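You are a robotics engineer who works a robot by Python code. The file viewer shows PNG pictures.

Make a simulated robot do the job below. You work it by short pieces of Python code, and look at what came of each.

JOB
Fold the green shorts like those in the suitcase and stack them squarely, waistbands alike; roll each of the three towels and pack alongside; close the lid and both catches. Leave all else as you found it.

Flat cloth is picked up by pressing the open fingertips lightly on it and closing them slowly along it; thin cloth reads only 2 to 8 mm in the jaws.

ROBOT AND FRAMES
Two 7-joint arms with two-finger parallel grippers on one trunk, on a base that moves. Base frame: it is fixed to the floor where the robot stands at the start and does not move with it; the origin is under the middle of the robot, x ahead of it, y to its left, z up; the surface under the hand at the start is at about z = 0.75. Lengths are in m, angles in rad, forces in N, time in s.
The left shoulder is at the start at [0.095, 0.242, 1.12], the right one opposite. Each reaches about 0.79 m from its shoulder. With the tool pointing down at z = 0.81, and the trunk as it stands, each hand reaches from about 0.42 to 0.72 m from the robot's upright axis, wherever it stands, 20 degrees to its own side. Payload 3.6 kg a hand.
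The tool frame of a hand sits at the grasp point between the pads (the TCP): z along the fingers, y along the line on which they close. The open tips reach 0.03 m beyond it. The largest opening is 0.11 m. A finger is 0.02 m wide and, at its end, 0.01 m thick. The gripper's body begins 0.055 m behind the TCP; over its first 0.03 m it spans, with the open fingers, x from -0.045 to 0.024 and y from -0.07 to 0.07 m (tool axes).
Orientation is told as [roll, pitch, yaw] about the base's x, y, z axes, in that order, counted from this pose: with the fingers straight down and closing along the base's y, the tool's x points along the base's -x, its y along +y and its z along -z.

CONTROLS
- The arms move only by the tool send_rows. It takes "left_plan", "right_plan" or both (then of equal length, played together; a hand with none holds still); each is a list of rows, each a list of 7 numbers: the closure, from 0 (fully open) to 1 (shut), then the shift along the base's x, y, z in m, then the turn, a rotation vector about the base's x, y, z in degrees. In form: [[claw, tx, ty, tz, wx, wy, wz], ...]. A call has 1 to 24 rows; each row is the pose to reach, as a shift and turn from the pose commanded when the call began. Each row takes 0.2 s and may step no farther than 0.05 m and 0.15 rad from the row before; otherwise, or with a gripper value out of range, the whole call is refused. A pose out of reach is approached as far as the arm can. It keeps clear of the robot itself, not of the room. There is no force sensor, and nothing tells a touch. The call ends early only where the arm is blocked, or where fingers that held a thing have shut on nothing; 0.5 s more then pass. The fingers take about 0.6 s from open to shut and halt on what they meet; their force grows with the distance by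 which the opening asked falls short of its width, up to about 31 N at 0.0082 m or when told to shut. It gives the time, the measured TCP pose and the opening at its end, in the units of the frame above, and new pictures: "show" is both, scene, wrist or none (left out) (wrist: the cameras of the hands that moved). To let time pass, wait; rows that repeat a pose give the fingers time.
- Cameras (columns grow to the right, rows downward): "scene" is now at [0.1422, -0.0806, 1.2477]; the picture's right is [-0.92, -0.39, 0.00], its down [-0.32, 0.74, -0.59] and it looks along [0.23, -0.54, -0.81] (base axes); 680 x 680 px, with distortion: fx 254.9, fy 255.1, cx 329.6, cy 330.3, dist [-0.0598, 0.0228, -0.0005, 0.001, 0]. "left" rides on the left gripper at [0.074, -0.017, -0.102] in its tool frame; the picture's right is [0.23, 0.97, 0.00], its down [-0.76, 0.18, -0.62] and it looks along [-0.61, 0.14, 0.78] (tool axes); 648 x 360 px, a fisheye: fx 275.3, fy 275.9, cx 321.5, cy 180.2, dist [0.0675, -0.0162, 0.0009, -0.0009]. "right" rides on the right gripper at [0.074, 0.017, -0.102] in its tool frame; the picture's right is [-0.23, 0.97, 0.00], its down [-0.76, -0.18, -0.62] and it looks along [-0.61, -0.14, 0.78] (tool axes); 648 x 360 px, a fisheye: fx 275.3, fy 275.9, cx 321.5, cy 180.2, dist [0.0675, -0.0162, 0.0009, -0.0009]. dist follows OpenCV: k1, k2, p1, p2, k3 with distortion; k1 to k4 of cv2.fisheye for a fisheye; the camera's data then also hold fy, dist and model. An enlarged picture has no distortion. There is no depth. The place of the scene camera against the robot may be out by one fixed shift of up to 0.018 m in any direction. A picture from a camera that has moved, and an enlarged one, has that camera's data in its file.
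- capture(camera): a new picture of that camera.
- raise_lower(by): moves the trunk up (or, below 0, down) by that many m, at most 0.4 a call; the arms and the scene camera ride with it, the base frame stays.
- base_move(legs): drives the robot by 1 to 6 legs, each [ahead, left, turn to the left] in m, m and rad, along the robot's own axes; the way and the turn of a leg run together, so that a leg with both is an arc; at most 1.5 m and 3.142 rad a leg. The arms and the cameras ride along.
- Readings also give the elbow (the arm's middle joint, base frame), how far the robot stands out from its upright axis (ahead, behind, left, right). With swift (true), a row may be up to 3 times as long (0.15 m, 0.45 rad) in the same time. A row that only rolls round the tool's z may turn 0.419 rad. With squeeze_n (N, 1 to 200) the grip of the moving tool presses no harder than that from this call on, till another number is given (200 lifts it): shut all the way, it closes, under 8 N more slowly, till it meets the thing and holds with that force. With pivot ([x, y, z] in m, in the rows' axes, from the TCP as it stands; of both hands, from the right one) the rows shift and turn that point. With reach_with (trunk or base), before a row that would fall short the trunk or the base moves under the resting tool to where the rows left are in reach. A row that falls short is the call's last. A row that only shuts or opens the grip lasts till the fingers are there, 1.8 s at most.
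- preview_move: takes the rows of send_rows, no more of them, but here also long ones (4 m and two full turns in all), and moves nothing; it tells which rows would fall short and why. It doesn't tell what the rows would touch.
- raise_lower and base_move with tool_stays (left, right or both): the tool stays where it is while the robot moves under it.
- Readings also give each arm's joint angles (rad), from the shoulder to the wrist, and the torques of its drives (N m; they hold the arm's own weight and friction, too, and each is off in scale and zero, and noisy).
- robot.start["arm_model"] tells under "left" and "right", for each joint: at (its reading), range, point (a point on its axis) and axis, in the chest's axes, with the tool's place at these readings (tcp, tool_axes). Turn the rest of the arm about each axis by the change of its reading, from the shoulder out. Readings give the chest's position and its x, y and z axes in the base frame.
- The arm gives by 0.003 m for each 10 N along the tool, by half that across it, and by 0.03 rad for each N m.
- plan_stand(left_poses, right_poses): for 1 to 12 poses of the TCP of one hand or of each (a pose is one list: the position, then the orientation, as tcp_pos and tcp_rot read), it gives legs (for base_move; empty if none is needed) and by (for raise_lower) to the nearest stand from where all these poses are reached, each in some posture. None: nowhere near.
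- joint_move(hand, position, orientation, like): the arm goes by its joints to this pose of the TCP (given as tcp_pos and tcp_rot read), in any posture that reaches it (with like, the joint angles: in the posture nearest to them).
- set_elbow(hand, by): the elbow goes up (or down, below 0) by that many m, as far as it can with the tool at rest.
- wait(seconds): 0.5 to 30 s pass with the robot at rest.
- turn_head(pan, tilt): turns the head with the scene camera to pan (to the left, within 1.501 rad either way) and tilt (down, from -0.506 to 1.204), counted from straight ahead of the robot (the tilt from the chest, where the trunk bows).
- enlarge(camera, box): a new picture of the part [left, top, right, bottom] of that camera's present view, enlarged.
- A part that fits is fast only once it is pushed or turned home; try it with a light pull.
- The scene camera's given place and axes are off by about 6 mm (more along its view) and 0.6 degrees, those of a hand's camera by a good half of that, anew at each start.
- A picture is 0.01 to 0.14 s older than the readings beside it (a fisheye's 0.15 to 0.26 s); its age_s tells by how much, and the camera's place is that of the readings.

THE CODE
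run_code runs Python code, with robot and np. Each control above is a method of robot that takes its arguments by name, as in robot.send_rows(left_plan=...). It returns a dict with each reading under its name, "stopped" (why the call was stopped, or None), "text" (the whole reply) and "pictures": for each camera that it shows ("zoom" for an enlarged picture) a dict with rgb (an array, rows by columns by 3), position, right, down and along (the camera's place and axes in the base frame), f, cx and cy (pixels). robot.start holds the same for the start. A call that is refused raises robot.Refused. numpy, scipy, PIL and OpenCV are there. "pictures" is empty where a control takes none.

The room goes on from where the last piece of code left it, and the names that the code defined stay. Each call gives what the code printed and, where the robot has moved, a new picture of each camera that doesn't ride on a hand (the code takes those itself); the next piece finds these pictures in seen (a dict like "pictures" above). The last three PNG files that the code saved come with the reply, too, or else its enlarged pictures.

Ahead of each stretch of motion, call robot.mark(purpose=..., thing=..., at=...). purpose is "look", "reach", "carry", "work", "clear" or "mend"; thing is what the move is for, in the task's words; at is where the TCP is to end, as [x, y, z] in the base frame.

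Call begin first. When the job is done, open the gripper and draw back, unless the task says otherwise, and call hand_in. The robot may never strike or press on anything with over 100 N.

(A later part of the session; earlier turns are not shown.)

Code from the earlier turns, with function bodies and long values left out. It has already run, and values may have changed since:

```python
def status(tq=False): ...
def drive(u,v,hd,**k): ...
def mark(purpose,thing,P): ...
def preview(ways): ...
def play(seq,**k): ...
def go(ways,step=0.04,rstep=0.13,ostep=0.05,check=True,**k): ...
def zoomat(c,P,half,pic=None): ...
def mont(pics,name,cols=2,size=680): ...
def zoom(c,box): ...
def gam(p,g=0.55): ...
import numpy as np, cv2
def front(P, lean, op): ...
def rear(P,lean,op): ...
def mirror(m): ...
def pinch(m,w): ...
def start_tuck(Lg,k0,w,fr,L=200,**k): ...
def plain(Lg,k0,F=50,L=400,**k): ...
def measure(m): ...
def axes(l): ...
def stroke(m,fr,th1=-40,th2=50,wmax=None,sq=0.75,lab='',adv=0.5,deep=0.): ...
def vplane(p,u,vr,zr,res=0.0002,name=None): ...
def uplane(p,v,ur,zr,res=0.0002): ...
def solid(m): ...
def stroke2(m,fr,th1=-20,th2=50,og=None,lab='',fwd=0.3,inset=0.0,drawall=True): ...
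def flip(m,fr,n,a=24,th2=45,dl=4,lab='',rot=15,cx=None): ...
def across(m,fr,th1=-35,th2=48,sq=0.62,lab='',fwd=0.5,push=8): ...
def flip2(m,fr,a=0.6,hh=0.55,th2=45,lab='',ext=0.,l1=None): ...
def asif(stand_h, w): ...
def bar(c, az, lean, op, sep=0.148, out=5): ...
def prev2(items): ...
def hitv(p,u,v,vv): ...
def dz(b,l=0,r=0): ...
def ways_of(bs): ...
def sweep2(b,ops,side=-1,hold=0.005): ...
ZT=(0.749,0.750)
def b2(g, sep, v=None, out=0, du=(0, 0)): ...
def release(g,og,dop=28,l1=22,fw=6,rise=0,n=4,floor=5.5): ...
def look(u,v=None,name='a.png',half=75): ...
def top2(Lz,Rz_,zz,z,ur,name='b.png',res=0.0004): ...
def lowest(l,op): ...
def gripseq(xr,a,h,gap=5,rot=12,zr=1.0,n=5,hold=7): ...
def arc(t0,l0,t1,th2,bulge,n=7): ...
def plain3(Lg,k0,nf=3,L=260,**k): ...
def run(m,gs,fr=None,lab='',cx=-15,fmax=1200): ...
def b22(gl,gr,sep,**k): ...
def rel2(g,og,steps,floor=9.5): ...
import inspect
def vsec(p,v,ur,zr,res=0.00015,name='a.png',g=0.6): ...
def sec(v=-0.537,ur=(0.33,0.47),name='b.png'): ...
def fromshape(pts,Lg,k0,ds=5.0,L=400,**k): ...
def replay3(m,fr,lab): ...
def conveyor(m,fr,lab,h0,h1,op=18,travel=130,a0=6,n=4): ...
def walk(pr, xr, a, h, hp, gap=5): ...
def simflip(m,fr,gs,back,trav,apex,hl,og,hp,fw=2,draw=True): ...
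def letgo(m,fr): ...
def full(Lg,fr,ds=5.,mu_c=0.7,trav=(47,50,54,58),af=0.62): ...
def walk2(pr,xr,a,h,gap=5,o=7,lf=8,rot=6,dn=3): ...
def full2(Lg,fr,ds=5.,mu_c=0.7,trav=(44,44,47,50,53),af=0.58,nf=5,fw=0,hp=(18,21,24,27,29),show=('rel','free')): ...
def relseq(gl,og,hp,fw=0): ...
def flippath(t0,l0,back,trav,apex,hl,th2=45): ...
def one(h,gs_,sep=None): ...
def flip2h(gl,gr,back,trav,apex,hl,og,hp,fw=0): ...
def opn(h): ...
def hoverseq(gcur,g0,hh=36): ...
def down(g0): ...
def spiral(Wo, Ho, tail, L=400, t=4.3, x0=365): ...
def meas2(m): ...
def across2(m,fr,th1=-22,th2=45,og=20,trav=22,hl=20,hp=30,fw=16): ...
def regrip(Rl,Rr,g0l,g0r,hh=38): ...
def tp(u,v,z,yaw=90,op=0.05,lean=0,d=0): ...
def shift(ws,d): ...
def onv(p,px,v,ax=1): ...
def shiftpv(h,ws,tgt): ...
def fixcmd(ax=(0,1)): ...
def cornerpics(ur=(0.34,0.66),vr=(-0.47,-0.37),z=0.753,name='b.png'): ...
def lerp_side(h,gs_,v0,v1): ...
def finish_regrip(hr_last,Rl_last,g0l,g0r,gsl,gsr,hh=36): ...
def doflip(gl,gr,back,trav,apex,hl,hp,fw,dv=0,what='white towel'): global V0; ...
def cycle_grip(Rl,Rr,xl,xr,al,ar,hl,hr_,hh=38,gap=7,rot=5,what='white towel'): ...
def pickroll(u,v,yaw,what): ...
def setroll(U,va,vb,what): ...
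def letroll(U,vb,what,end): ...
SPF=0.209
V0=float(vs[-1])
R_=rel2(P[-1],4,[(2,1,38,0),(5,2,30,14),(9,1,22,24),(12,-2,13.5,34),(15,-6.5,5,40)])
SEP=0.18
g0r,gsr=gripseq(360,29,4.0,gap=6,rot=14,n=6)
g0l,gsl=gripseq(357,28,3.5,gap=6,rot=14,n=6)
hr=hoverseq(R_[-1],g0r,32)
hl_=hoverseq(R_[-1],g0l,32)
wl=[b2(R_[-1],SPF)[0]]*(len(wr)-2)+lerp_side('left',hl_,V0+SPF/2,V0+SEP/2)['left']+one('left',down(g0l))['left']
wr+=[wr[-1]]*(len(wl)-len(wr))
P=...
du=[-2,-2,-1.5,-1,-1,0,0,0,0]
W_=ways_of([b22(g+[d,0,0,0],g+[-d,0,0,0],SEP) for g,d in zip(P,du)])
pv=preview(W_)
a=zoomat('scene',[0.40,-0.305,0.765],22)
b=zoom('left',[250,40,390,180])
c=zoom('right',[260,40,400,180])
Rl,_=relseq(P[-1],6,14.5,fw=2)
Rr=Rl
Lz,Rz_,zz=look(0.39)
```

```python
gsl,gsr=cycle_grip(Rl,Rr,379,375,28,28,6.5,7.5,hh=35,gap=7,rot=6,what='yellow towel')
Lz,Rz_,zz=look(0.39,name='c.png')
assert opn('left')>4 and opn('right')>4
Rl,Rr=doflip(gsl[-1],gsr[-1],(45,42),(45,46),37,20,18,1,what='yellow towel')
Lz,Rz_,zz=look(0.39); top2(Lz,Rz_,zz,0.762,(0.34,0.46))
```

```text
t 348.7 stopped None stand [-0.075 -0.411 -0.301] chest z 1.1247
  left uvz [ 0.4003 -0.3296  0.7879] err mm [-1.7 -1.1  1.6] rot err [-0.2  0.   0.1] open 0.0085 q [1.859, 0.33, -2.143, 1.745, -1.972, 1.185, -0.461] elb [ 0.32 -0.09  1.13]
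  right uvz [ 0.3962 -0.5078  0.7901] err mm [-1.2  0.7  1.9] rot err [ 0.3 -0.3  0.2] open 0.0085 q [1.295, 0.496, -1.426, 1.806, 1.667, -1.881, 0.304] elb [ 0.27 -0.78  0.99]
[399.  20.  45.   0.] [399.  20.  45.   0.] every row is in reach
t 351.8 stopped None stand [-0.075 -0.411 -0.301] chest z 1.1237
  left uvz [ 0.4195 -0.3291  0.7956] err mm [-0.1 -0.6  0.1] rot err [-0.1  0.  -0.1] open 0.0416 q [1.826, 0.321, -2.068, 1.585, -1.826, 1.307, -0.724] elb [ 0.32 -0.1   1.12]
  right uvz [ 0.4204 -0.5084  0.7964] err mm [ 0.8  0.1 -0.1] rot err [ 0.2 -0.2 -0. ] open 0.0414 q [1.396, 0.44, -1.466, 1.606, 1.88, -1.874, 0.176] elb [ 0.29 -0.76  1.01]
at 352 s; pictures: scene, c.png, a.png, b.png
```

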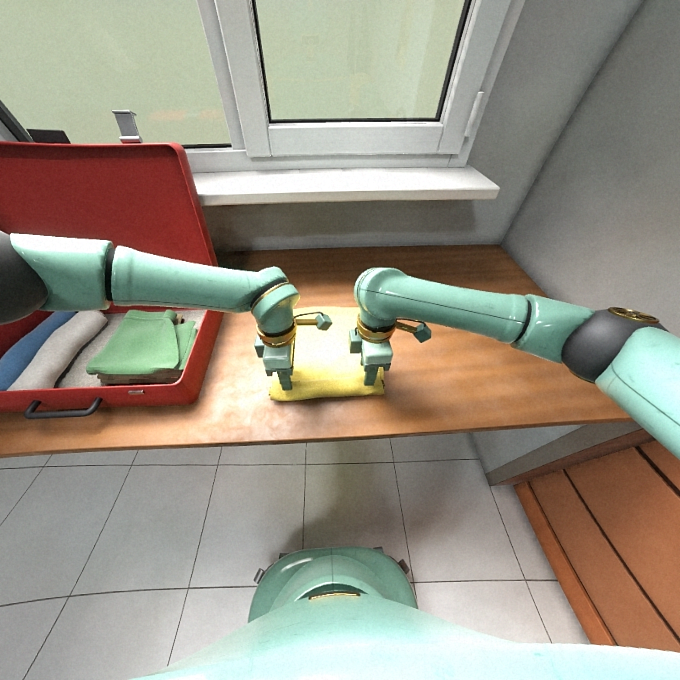

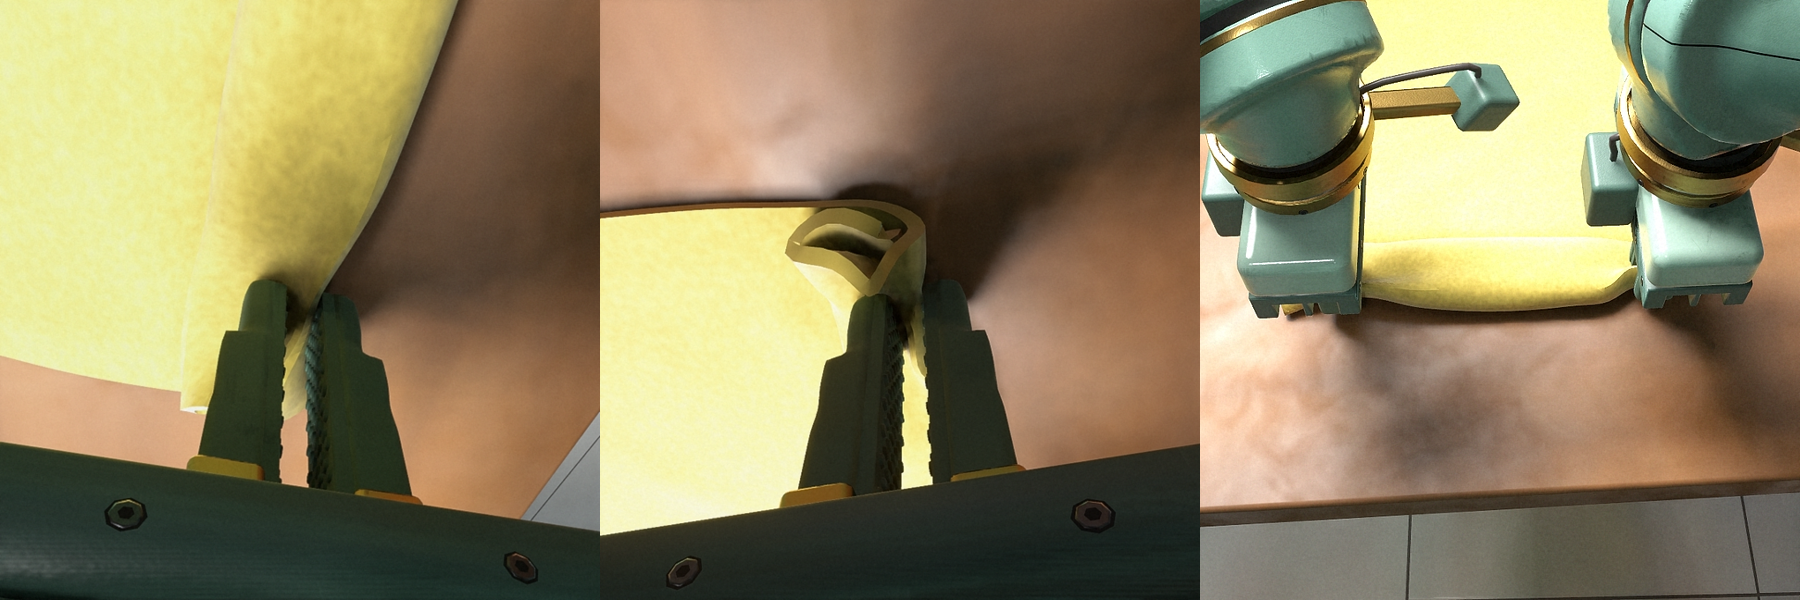

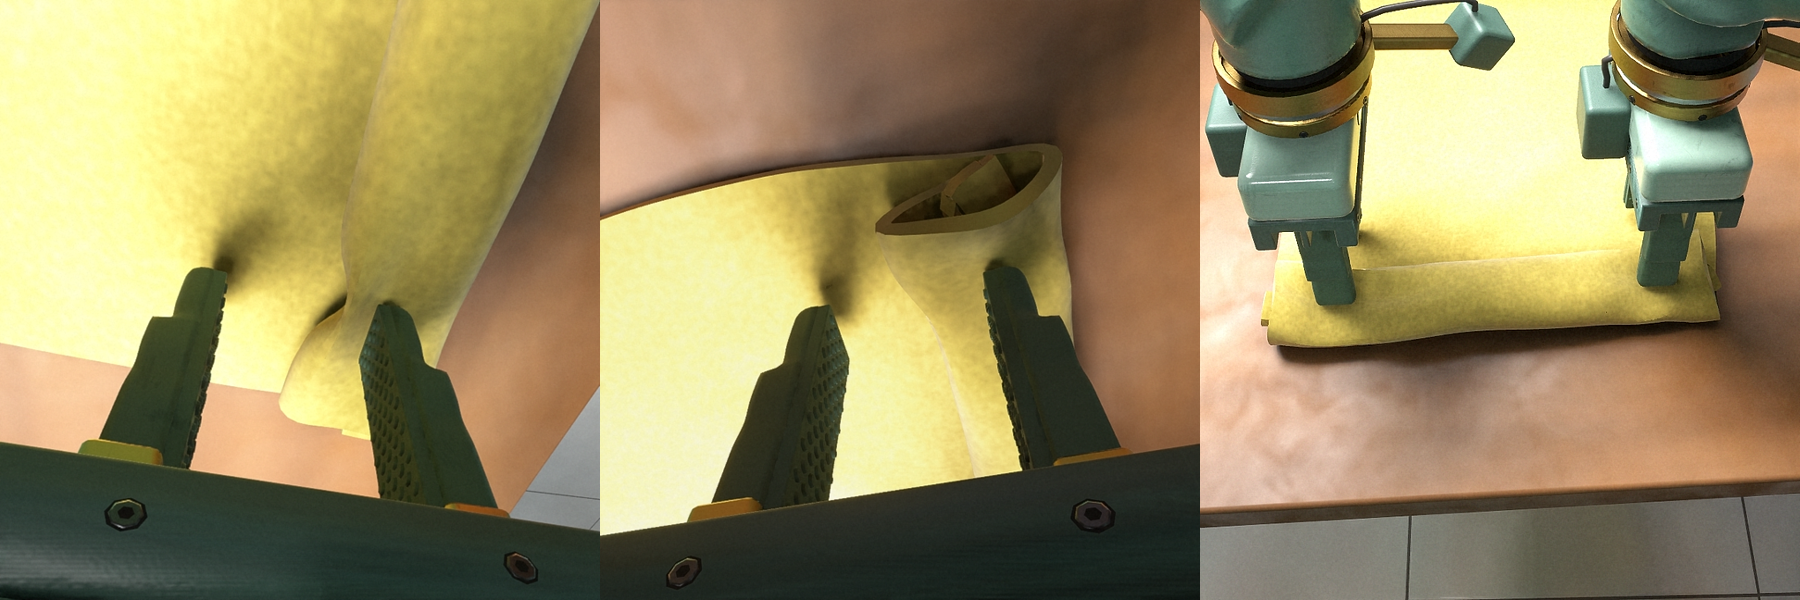

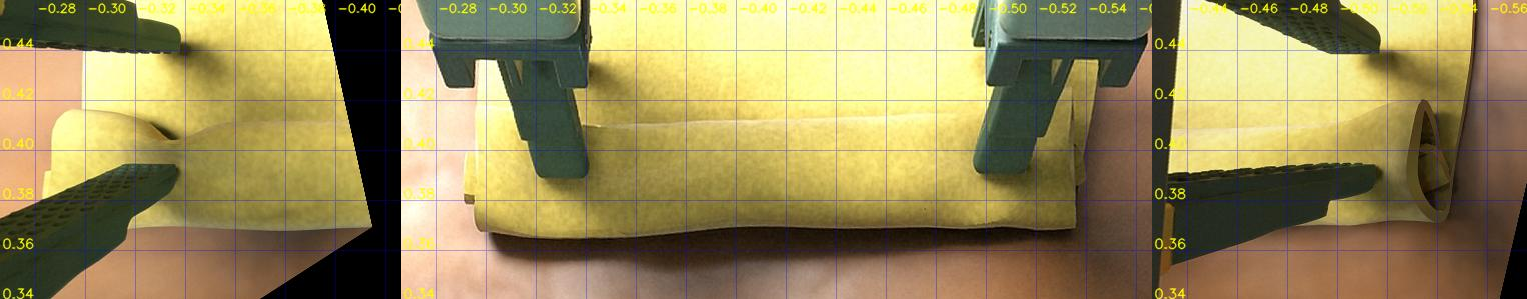

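```python
print(Rl,Rr,V0,SEP)
status()
```

```text
[array([396.0527,  22.6517,  37.    ,   0.    ]), array([403.4683,  18.652 ,  29.    ,  16.5   ]), array([408.3558,  17.6529,  21.    ,  25.5   ]), array([414.9582,  15.8024,  12.5   ,  37.5   ]), array([417.5521,  16.5526,   4.    ,  41.5   ])] [array([396.0572,  22.6517,  37.    ,   0.    ]), array([403.4728,  18.652 ,  29.    ,  16.5   ]), array([408.3604,  17.6529,  21.    ,  25.5   ]), array([414.9628,  15.8024,  12.5   ,  37.5   ]), array([417.5567,  16.5526,   4.    ,  41.5   ])] -0.4185 0.18
t 351.8 stopped None stand [-0.075 -0.411 -0.301] chest z 1.1237
  left uvz [ 0.4195 -0.3291  0.7956] err mm [-0.1 -0.6  0.1] rot err [-0.1  0.  -0.1] open 0.0416 q [1.826, 0.321, -2.068, 1.585, -1.826, 1.307, -0.724] elb [ 0.32 -0.1   1.12]
  right uvz [ 0.4204 -0.5084  0.7964] err mm [ 0.8  0.1 -0.1] rot err [ 0.2 -0.2 -0. ] open 0.0414 q [1.396, 0.44, -1.466, 1.606, 1.88, -1.874, 0.176] elb [ 0.29 -0.76  1.01]
at 352 s; pictures: none, as the robot has not moved
```

```python
Lz,Rz_,zz=look(0.39); top2(Lz,Rz_,zz,0.762,(0.34,0.56))
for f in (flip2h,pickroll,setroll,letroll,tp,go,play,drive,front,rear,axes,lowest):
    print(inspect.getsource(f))
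print(ZT)
```

```text
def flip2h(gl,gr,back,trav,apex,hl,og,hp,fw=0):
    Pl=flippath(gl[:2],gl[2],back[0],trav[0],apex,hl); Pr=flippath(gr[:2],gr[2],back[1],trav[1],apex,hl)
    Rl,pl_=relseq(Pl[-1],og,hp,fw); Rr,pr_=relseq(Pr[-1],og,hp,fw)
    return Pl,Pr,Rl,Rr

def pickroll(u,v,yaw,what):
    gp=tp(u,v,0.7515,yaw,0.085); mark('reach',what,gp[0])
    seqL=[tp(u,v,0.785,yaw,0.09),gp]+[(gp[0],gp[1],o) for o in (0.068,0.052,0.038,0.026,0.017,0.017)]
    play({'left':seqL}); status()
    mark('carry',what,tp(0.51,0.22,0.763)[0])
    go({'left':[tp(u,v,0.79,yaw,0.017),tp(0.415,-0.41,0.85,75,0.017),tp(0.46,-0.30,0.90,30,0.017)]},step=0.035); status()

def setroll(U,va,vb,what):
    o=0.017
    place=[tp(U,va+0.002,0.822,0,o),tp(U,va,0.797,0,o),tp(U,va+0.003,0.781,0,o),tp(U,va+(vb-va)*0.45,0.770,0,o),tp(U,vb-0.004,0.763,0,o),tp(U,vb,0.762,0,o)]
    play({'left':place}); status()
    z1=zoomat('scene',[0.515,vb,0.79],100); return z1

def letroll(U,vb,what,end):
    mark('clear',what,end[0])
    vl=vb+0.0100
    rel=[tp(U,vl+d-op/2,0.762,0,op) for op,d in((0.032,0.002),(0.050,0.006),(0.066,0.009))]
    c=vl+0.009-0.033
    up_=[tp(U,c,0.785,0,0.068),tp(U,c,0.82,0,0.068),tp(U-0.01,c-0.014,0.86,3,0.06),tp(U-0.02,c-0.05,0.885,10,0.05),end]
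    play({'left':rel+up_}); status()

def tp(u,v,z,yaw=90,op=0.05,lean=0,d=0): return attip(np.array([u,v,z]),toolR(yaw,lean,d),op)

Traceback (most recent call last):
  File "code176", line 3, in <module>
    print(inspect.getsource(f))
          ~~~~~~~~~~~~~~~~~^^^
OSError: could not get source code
at 352 s; pictures: a.png, b.png
```

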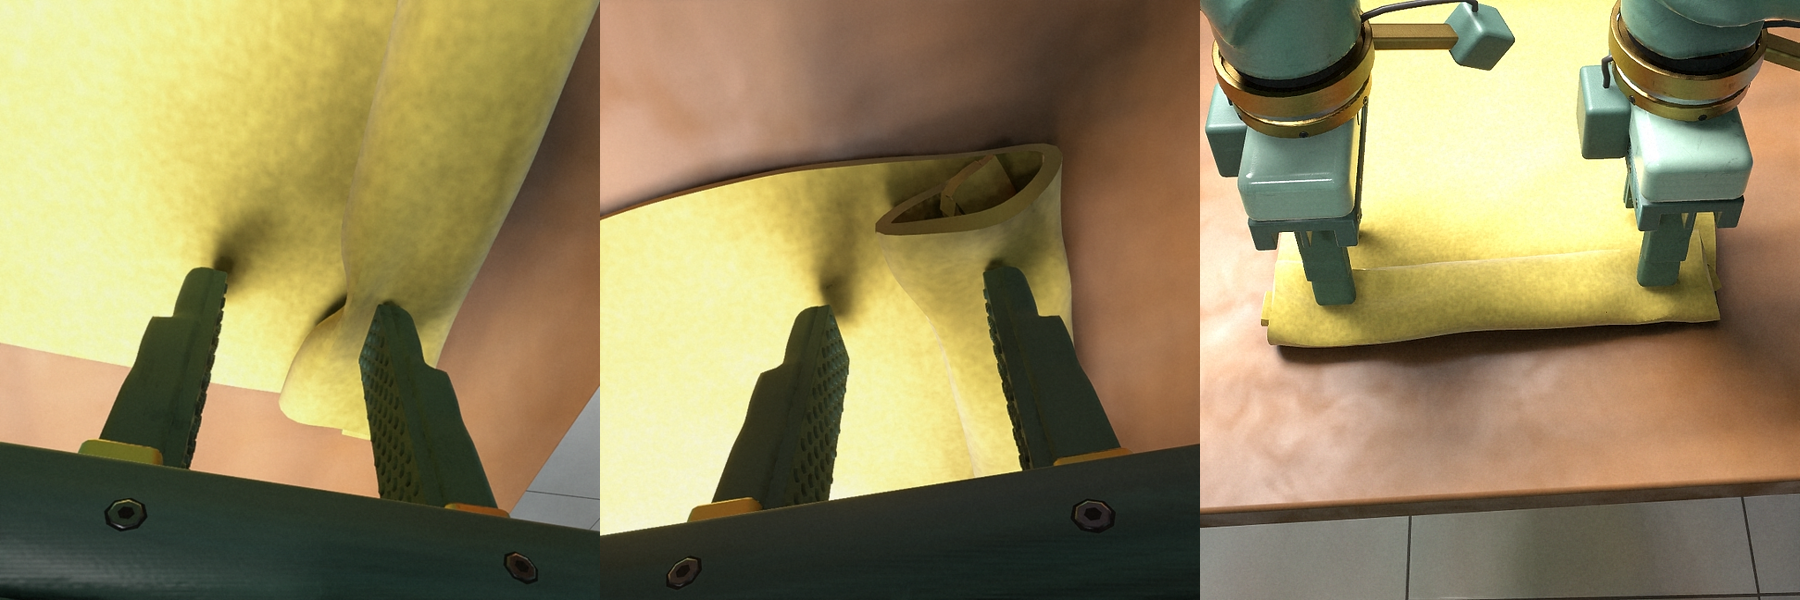

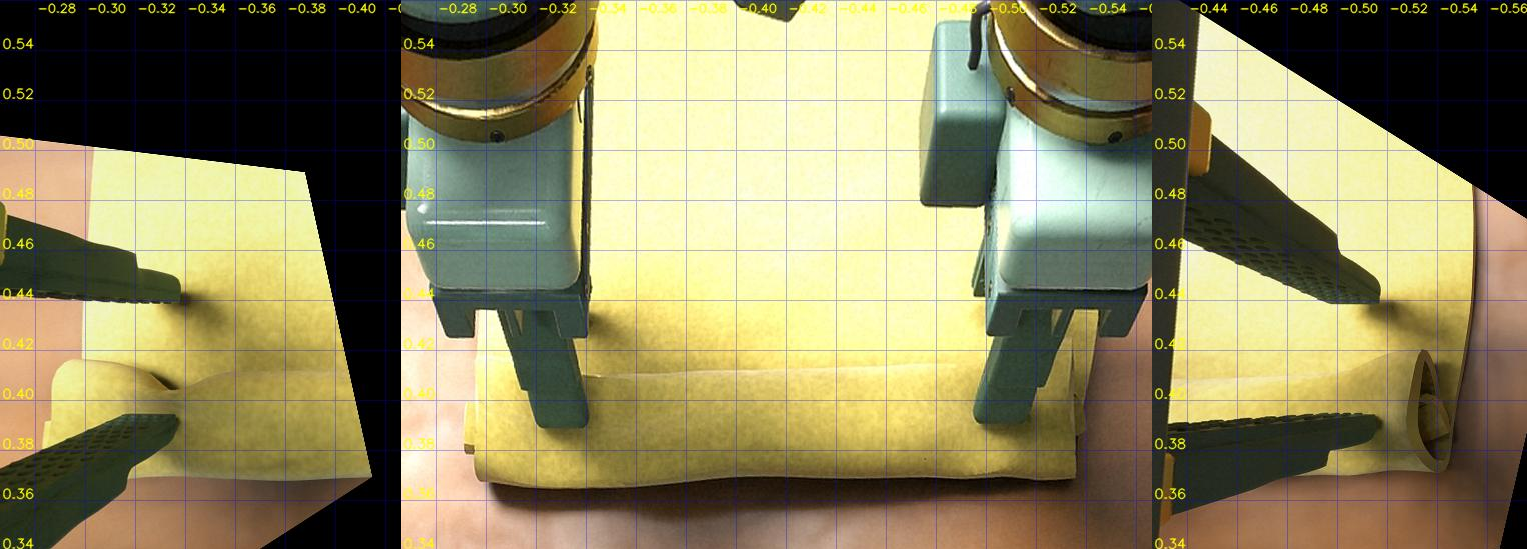

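```python
gsl,gsr=cycle_grip(Rl,Rr,365,368,30,30,9.5,10,hh=36,gap=7,rot=5,what='yellow towel')
print(opn('left'),opn('right'),np.round(gsl[-1]),np.round(gsr[-1]))
Lz,Rz_,zz=look(0.39)
```

```text
t 356.1 stopped None stand [-0.075 -0.411 -0.301] chest z 1.125
  left uvz [ 0.3866 -0.3299  0.7899] err mm [-1.2 -1.4  1.1] rot err [-0.1  0.   0.1] open 0.0088 q [1.852, 0.354, -2.131, 1.855, -2.138, 1.215, -0.323] elb [ 0.32 -0.08  1.13]
  right uvz [ 0.3896 -0.5083  0.7939] err mm [-1.   0.2  3.6] rot err [ 0.2 -0.3 -0. ] open 0.0079 q [1.346, 0.522, -1.504, 1.881, 1.606, -1.824, 0.361] elb [ 0.28 -0.78  1.  ]
8.8 7.9 [392.  10.  -7.   0.] [395.  11.  -8.   0.]
at 356 s; pictures: scene, a.png
```

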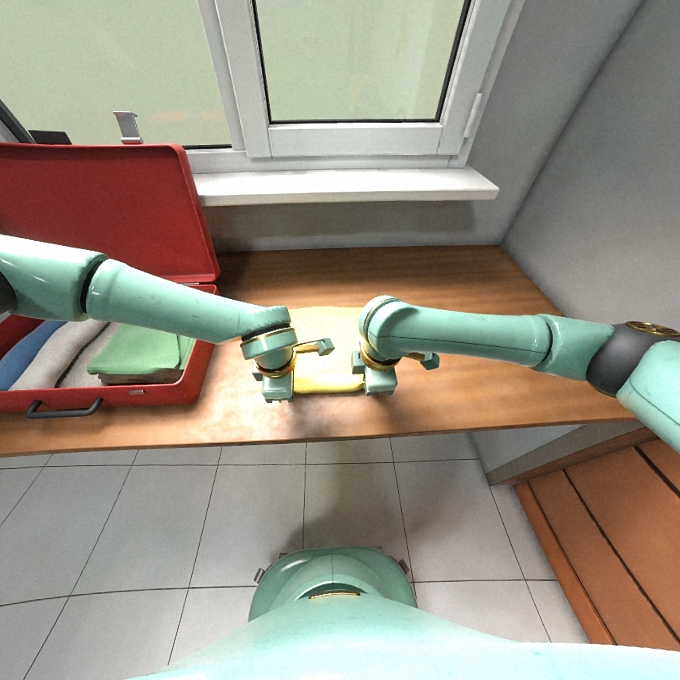

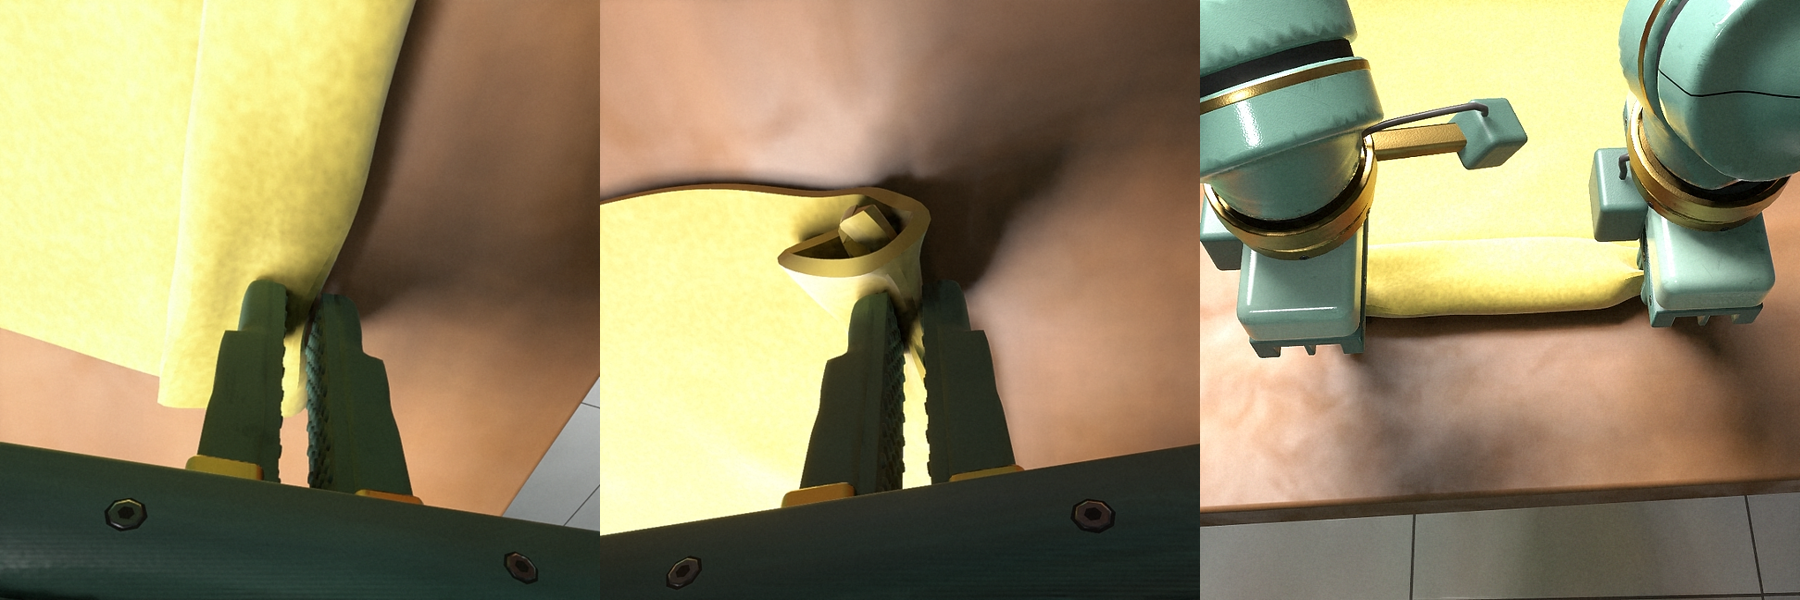

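```python
Rl,Rr=doflip(gsl[-1],gsr[-1],(38,41),(46,46),40,22,20,4,what='yellow towel')
Lz,Rz_,zz=look(0.39); top2(Lz,Rz_,zz,0.762,(0.34,0.60))
```

```text
[395.  22.  45.   0.] [395.  22.  45.   0.] every row is in reach
t 359.1 stopped None stand [-0.075 -0.411 -0.301] chest z 1.1245
  left uvz [ 0.4181 -0.3299  0.7974] err mm [-0.6 -1.4 -0.1] rot err [-0.1 -0.2  0.1] open 0.0418 q [1.866, 0.298, -2.128, 1.59, -1.761, 1.248, -0.703] elb [ 0.32 -0.1   1.13]
  right uvz [ 0.4183 -0.508   0.799 ] err mm [-0.4  0.5  0.5] rot err [ 0.3 -0.2 -0.2] open 0.0418 q [1.438, 0.447, -1.52, 1.614, 1.892, -1.822, 0.171] elb [ 0.29 -0.76  1.02]
at 359 s; pictures: scene, a.png, b.png
```

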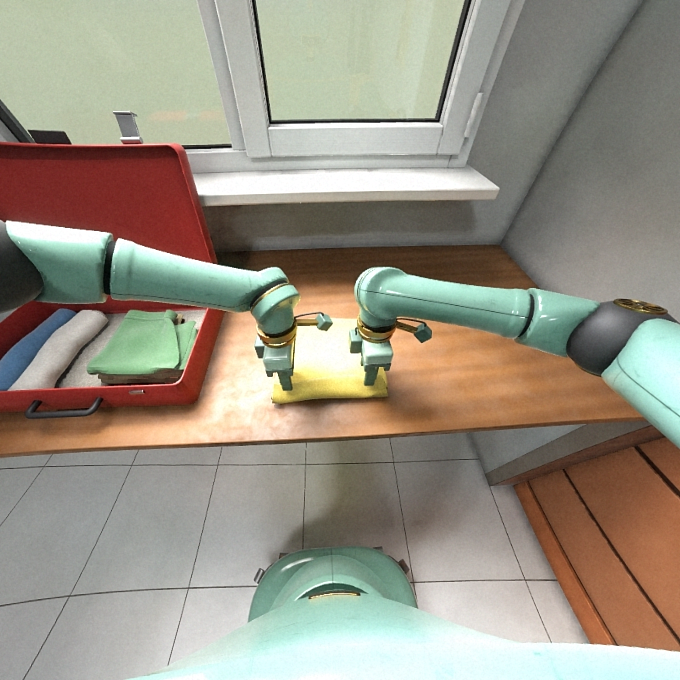

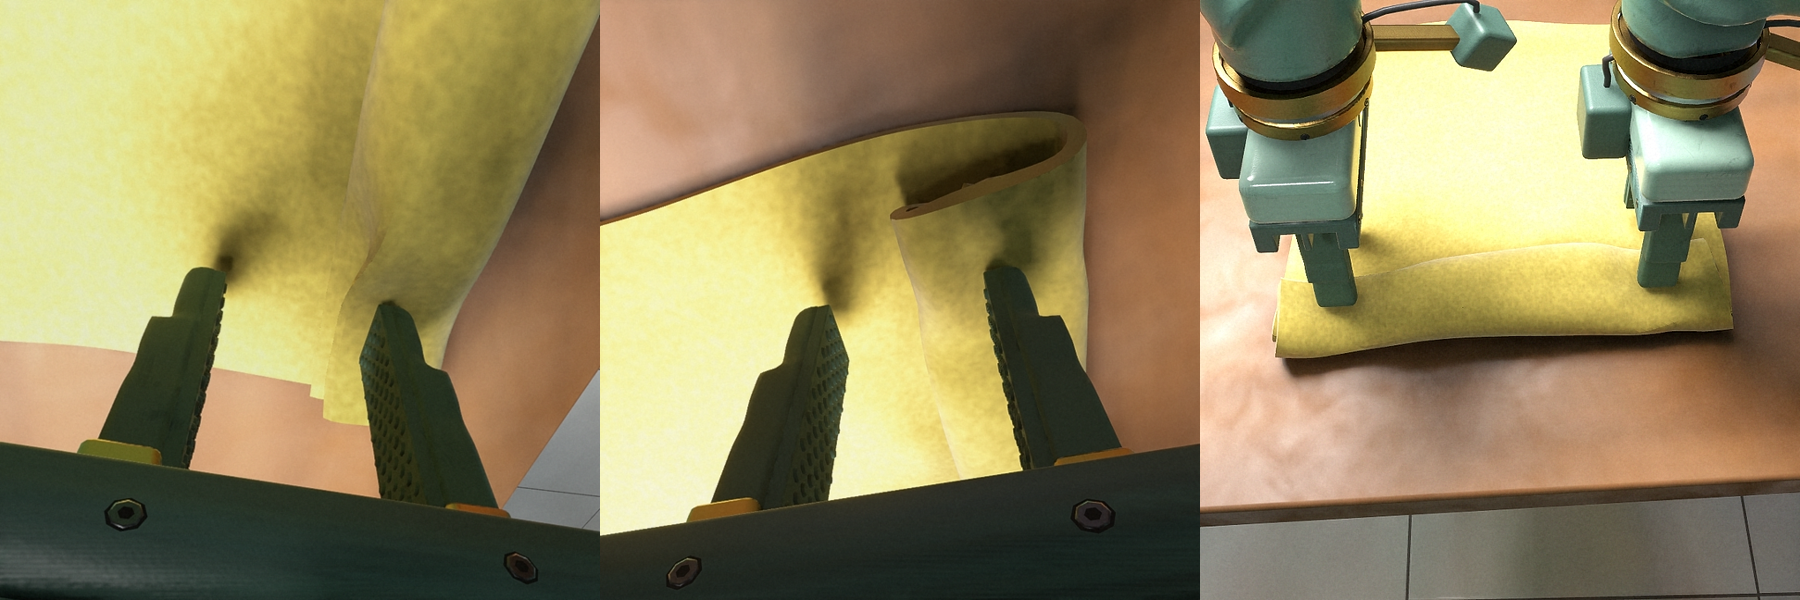

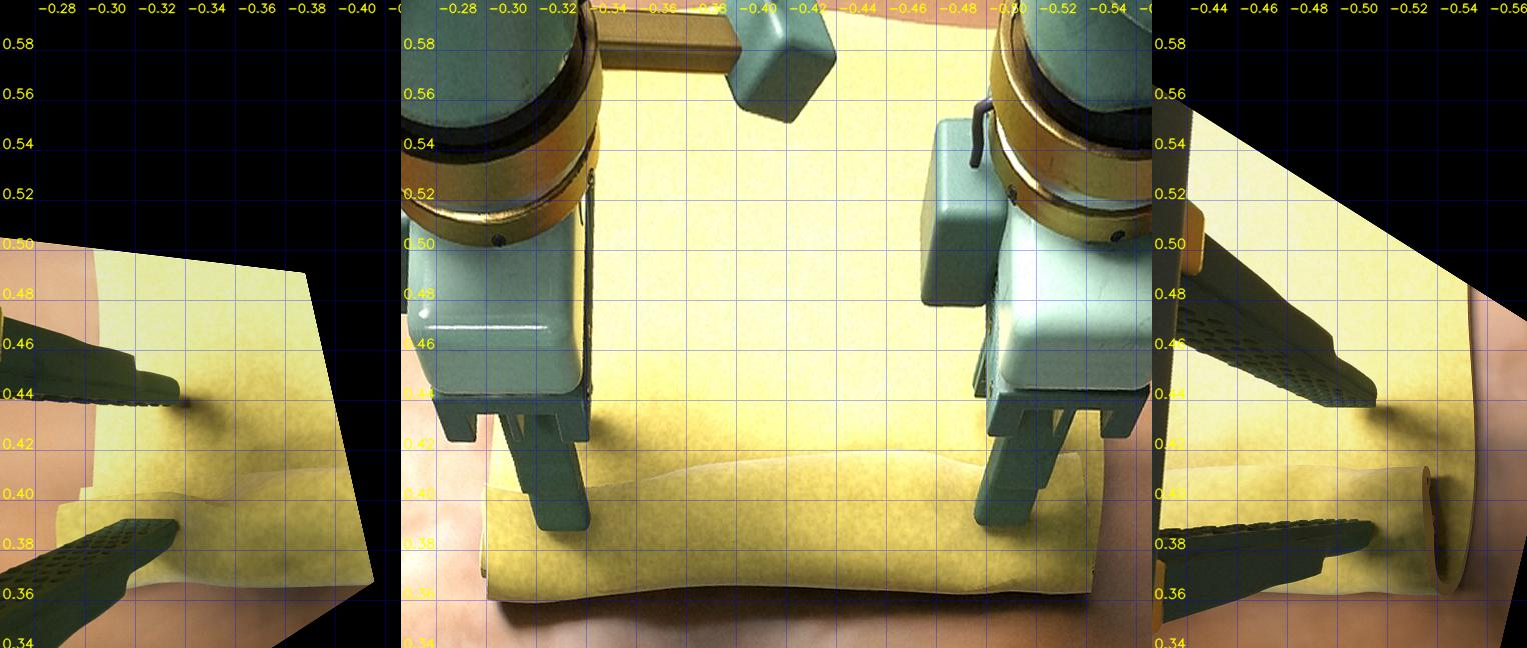

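```python
gsl,gsr=cycle_grip(Rl,Rr,359,360,30,34,12,12,hh=38,gap=7,rot=5,what='yellow towel')
print(opn('left'),opn('right'),np.round(gsl[-1]),np.round(gsr[-1]))
Lz,Rz_,zz=look(0.39)
```

```text
t 363.4 stopped None stand [-0.075 -0.411 -0.301] chest z 1.1244
  left uvz [ 0.3786 -0.3299  0.7921] err mm [-1.8 -1.4  1.1] rot err [-0.3 -0.1 -0.1] open 0.0038 q [1.92, 0.325, -2.211, 1.923, -2.18, 1.143, -0.178] elb [ 0.32 -0.09  1.15]
  right uvz [ 0.385  -0.507   0.7952] err mm [-1.   1.5  3.1] rot err [ 0.2 -0.1 -0.1] open 0.0095 q [1.414, 0.527, -1.592, 1.915, 1.59, -1.756, 0.393] elb [ 0.28 -0.79  1.02]
3.8 9.5 [386.  12. -10.   0.] [391.  12.  -9.   0.]
at 363 s; pictures: scene, a.png
```

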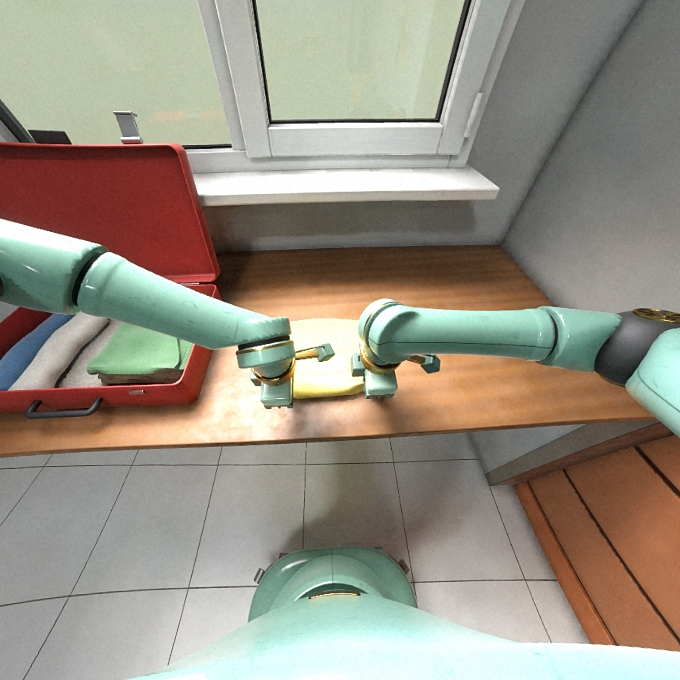

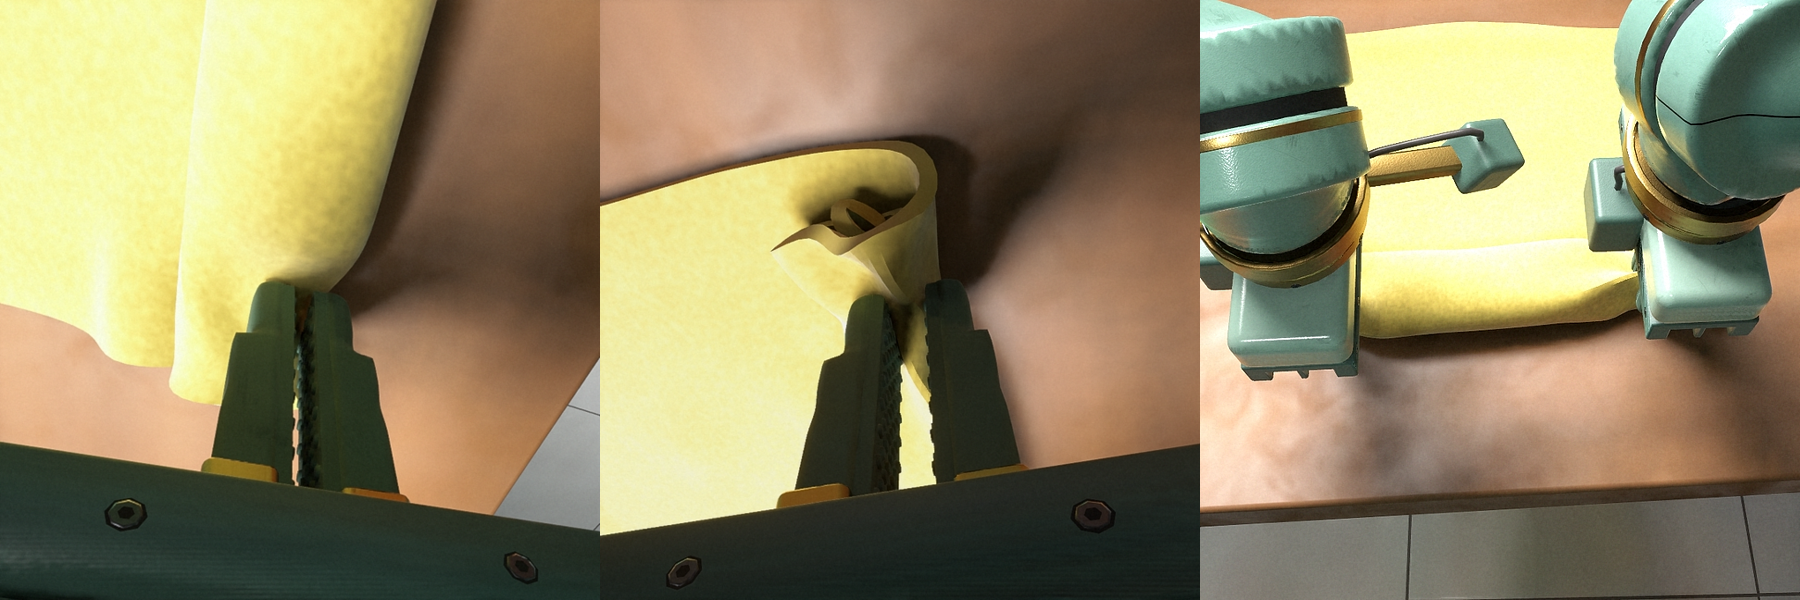

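```python
a=zoom('left',[280,90,370,180]); b=zoom('right',[280,90,370,180])
mont([gam(a),gam(b)],'a.png',cols=2,size=700)
top2(Lz,Rz_,zz,0.762,(0.34,0.56))
```

```text
at 363 s; pictures: a.png, b.png
```

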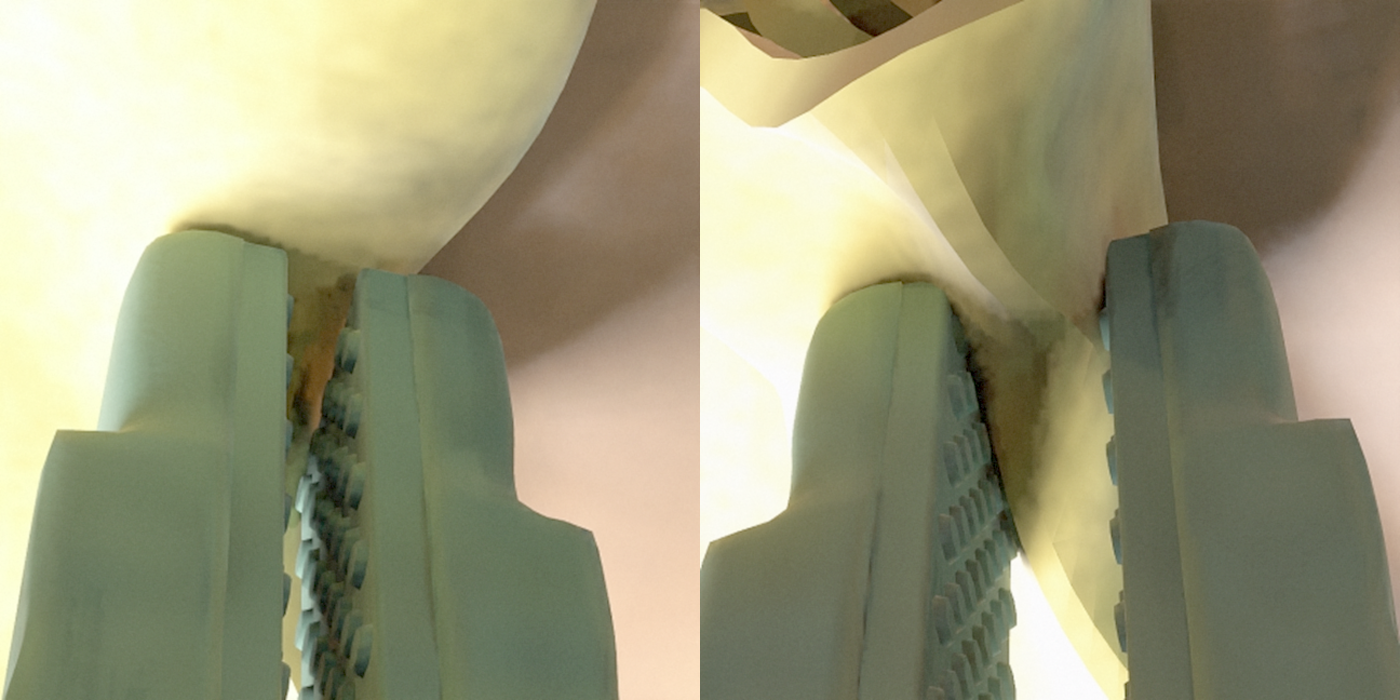

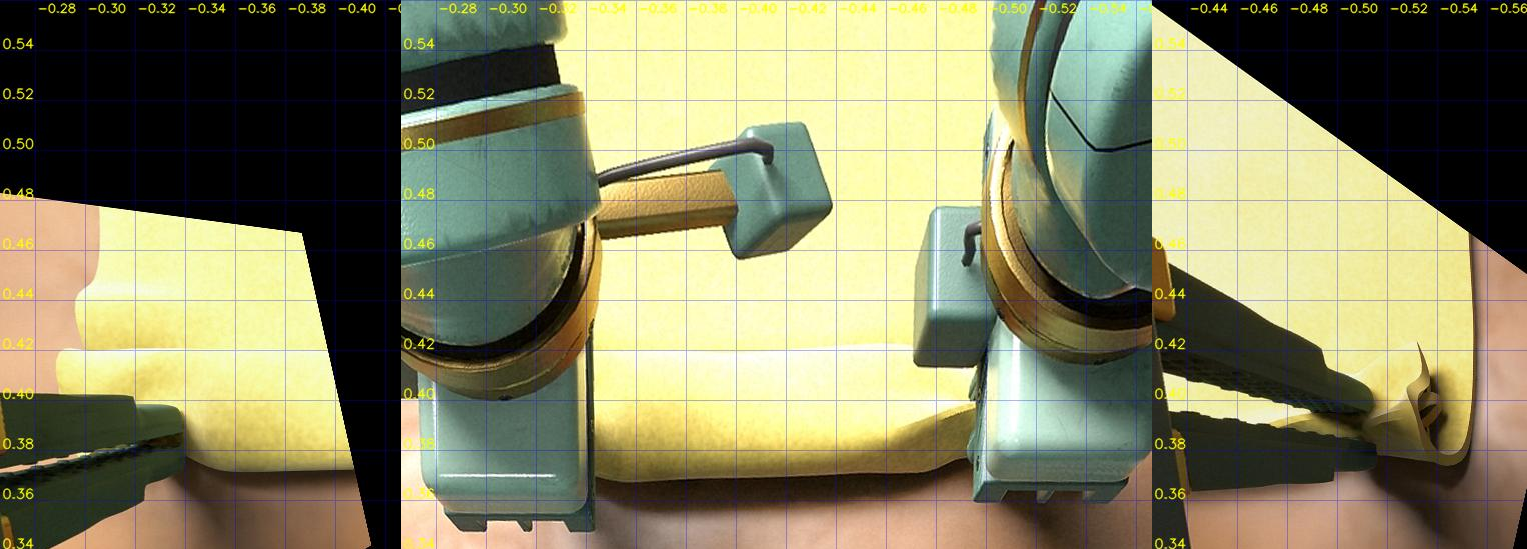

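```python
g0l,gsl2=gripseq(373,33,9.0,gap=7,rot=5,n=6)
f_,up=axes(g0l[2]); print(np.round(g0l,1),np.round(gsl[-1],1),f_,up)
cur=np.array(gsl[-1])
pre=[cur+[-2,4,0,16],cur+[-4,16,0,30],g0l+np.r_[up*24,0,2],g0l+np.r_[up*22,0,2]]
print(np.round(pre,1))
mark('mend','yellow towel',b2(gsl2[-1],SEP)[0][0])
W_=one('left',pre[:3]); print(preview(W_)); play(W_); status()
Lz,Rz_,zz=look(0.39); top2(Lz,Rz_,zz,0.762,(0.34,0.56))
```

```text
[386.    5.2 -10.8  40.7] [385.6  12.4  -9.9   0. ] [0.9824 0.1867] [-0.1867  0.9824]
[[383.6  16.4  -9.9  16. ]
 [381.6  28.4  -9.9  30. ]
 [381.5  28.8 -10.8  42.7]
 [381.9  26.8 -10.8  42.7]]
every row is in reach
t 364.4 stopped None stand [-0.075 -0.411 -0.301] chest z 1.1243
  left uvz [ 0.3753 -0.3295  0.8075] err mm [-0.6 -1.   0.2] rot err [-0.1  0.  -0.1] open 0.0428 q [1.957, 0.333, -2.201, 1.969, -2.178, 1.169, -0.166] elb [ 0.32 -0.09  1.16]
  right uvz [ 0.3851 -0.507   0.7952] err mm [-0.9  1.5  3.1] rot err [ 0.2 -0.1 -0.1] open 0.0095 q [1.414, 0.527, -1.592, 1.915, 1.59, -1.756, 0.393] elb [ 0.28 -0.79  1.02]
at 364 s; pictures: scene, a.png, b.png
```

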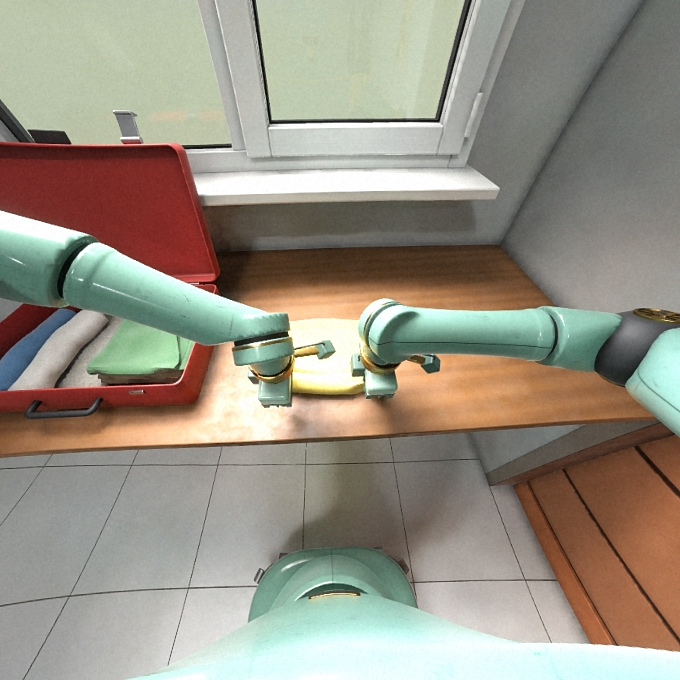

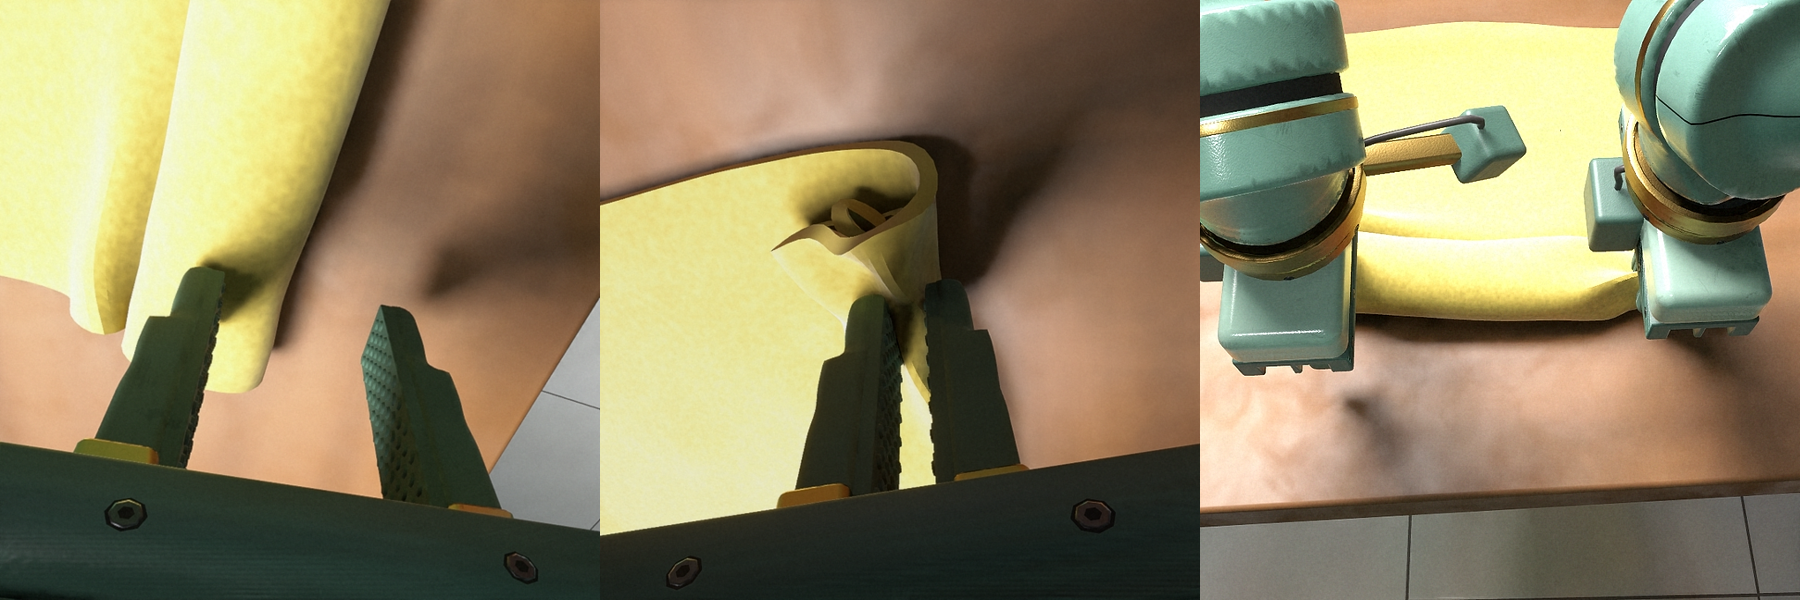

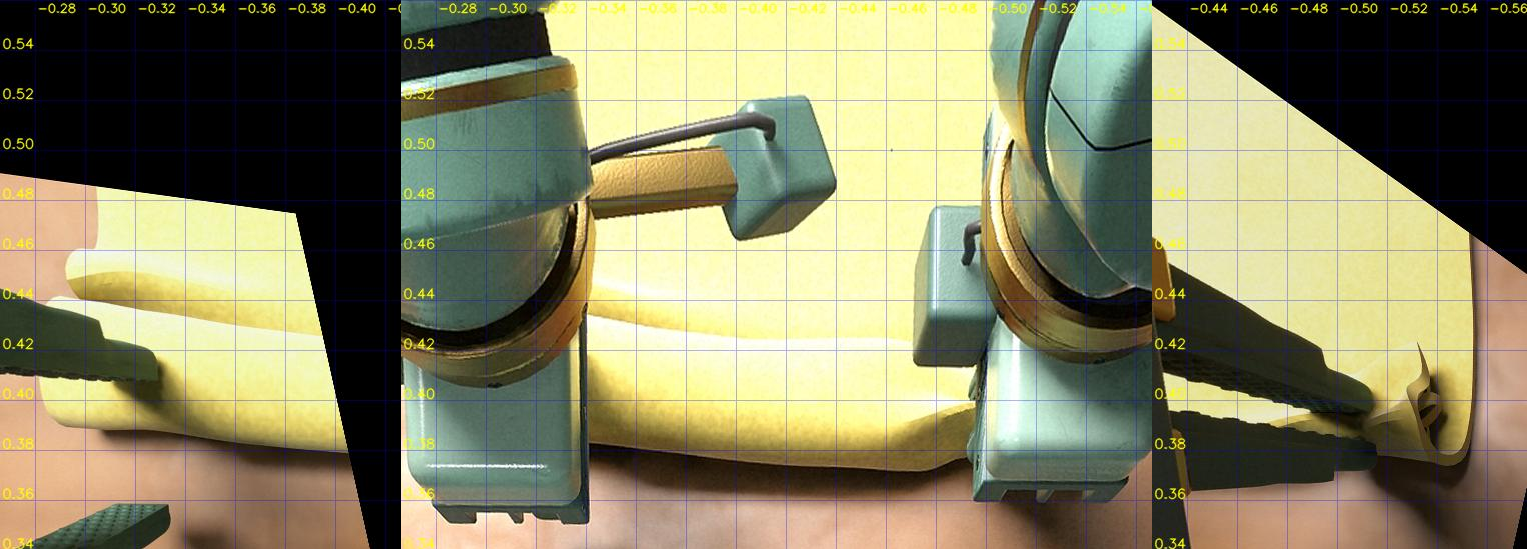

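```python
g0l,gsl2=gripseq(385,32,9.0,gap=7,rot=5,n=6)
f_,up=axes(g0l[2])
seq=[g0l+np.r_[up*30,0,2],g0l+np.r_[up*20,0,2],g0l+np.r_[up*7,0,1],g0l]+gsl2
W_=one('left',seq); print(np.round(seq[0],1),preview(W_)); play(W_); status()
print(opn('left'),opn('right'),np.round(gsl2[-1]))
Lz,Rz_,zz=look(0.39)
```

```text
[391.8  34.7 -11.   41.7] every row is in reach
t 366.9 stopped None stand [-0.075 -0.411 -0.301] chest z 1.1244
  left uvz [ 0.4084 -0.3301  0.7924] err mm [-2.  -1.6  3.9] rot err [-0.  -0.2 -0. ] open 0.0085 q [1.899, 0.312, -2.18, 1.759, -1.998, 1.143, -0.401] elb [ 0.32 -0.1   1.14]
  right uvz [ 0.3848 -0.5069  0.7953] err mm [-1.1  1.6  3.2] rot err [ 0.2 -0.2 -0.1] open 0.0095 q [1.414, 0.527, -1.592, 1.915, 1.588, -1.756, 0.393] elb [ 0.28 -0.79  1.02]
8.5 9.5 [414.  10.  -6.   0.]
at 367 s; pictures: scene, a.png
```

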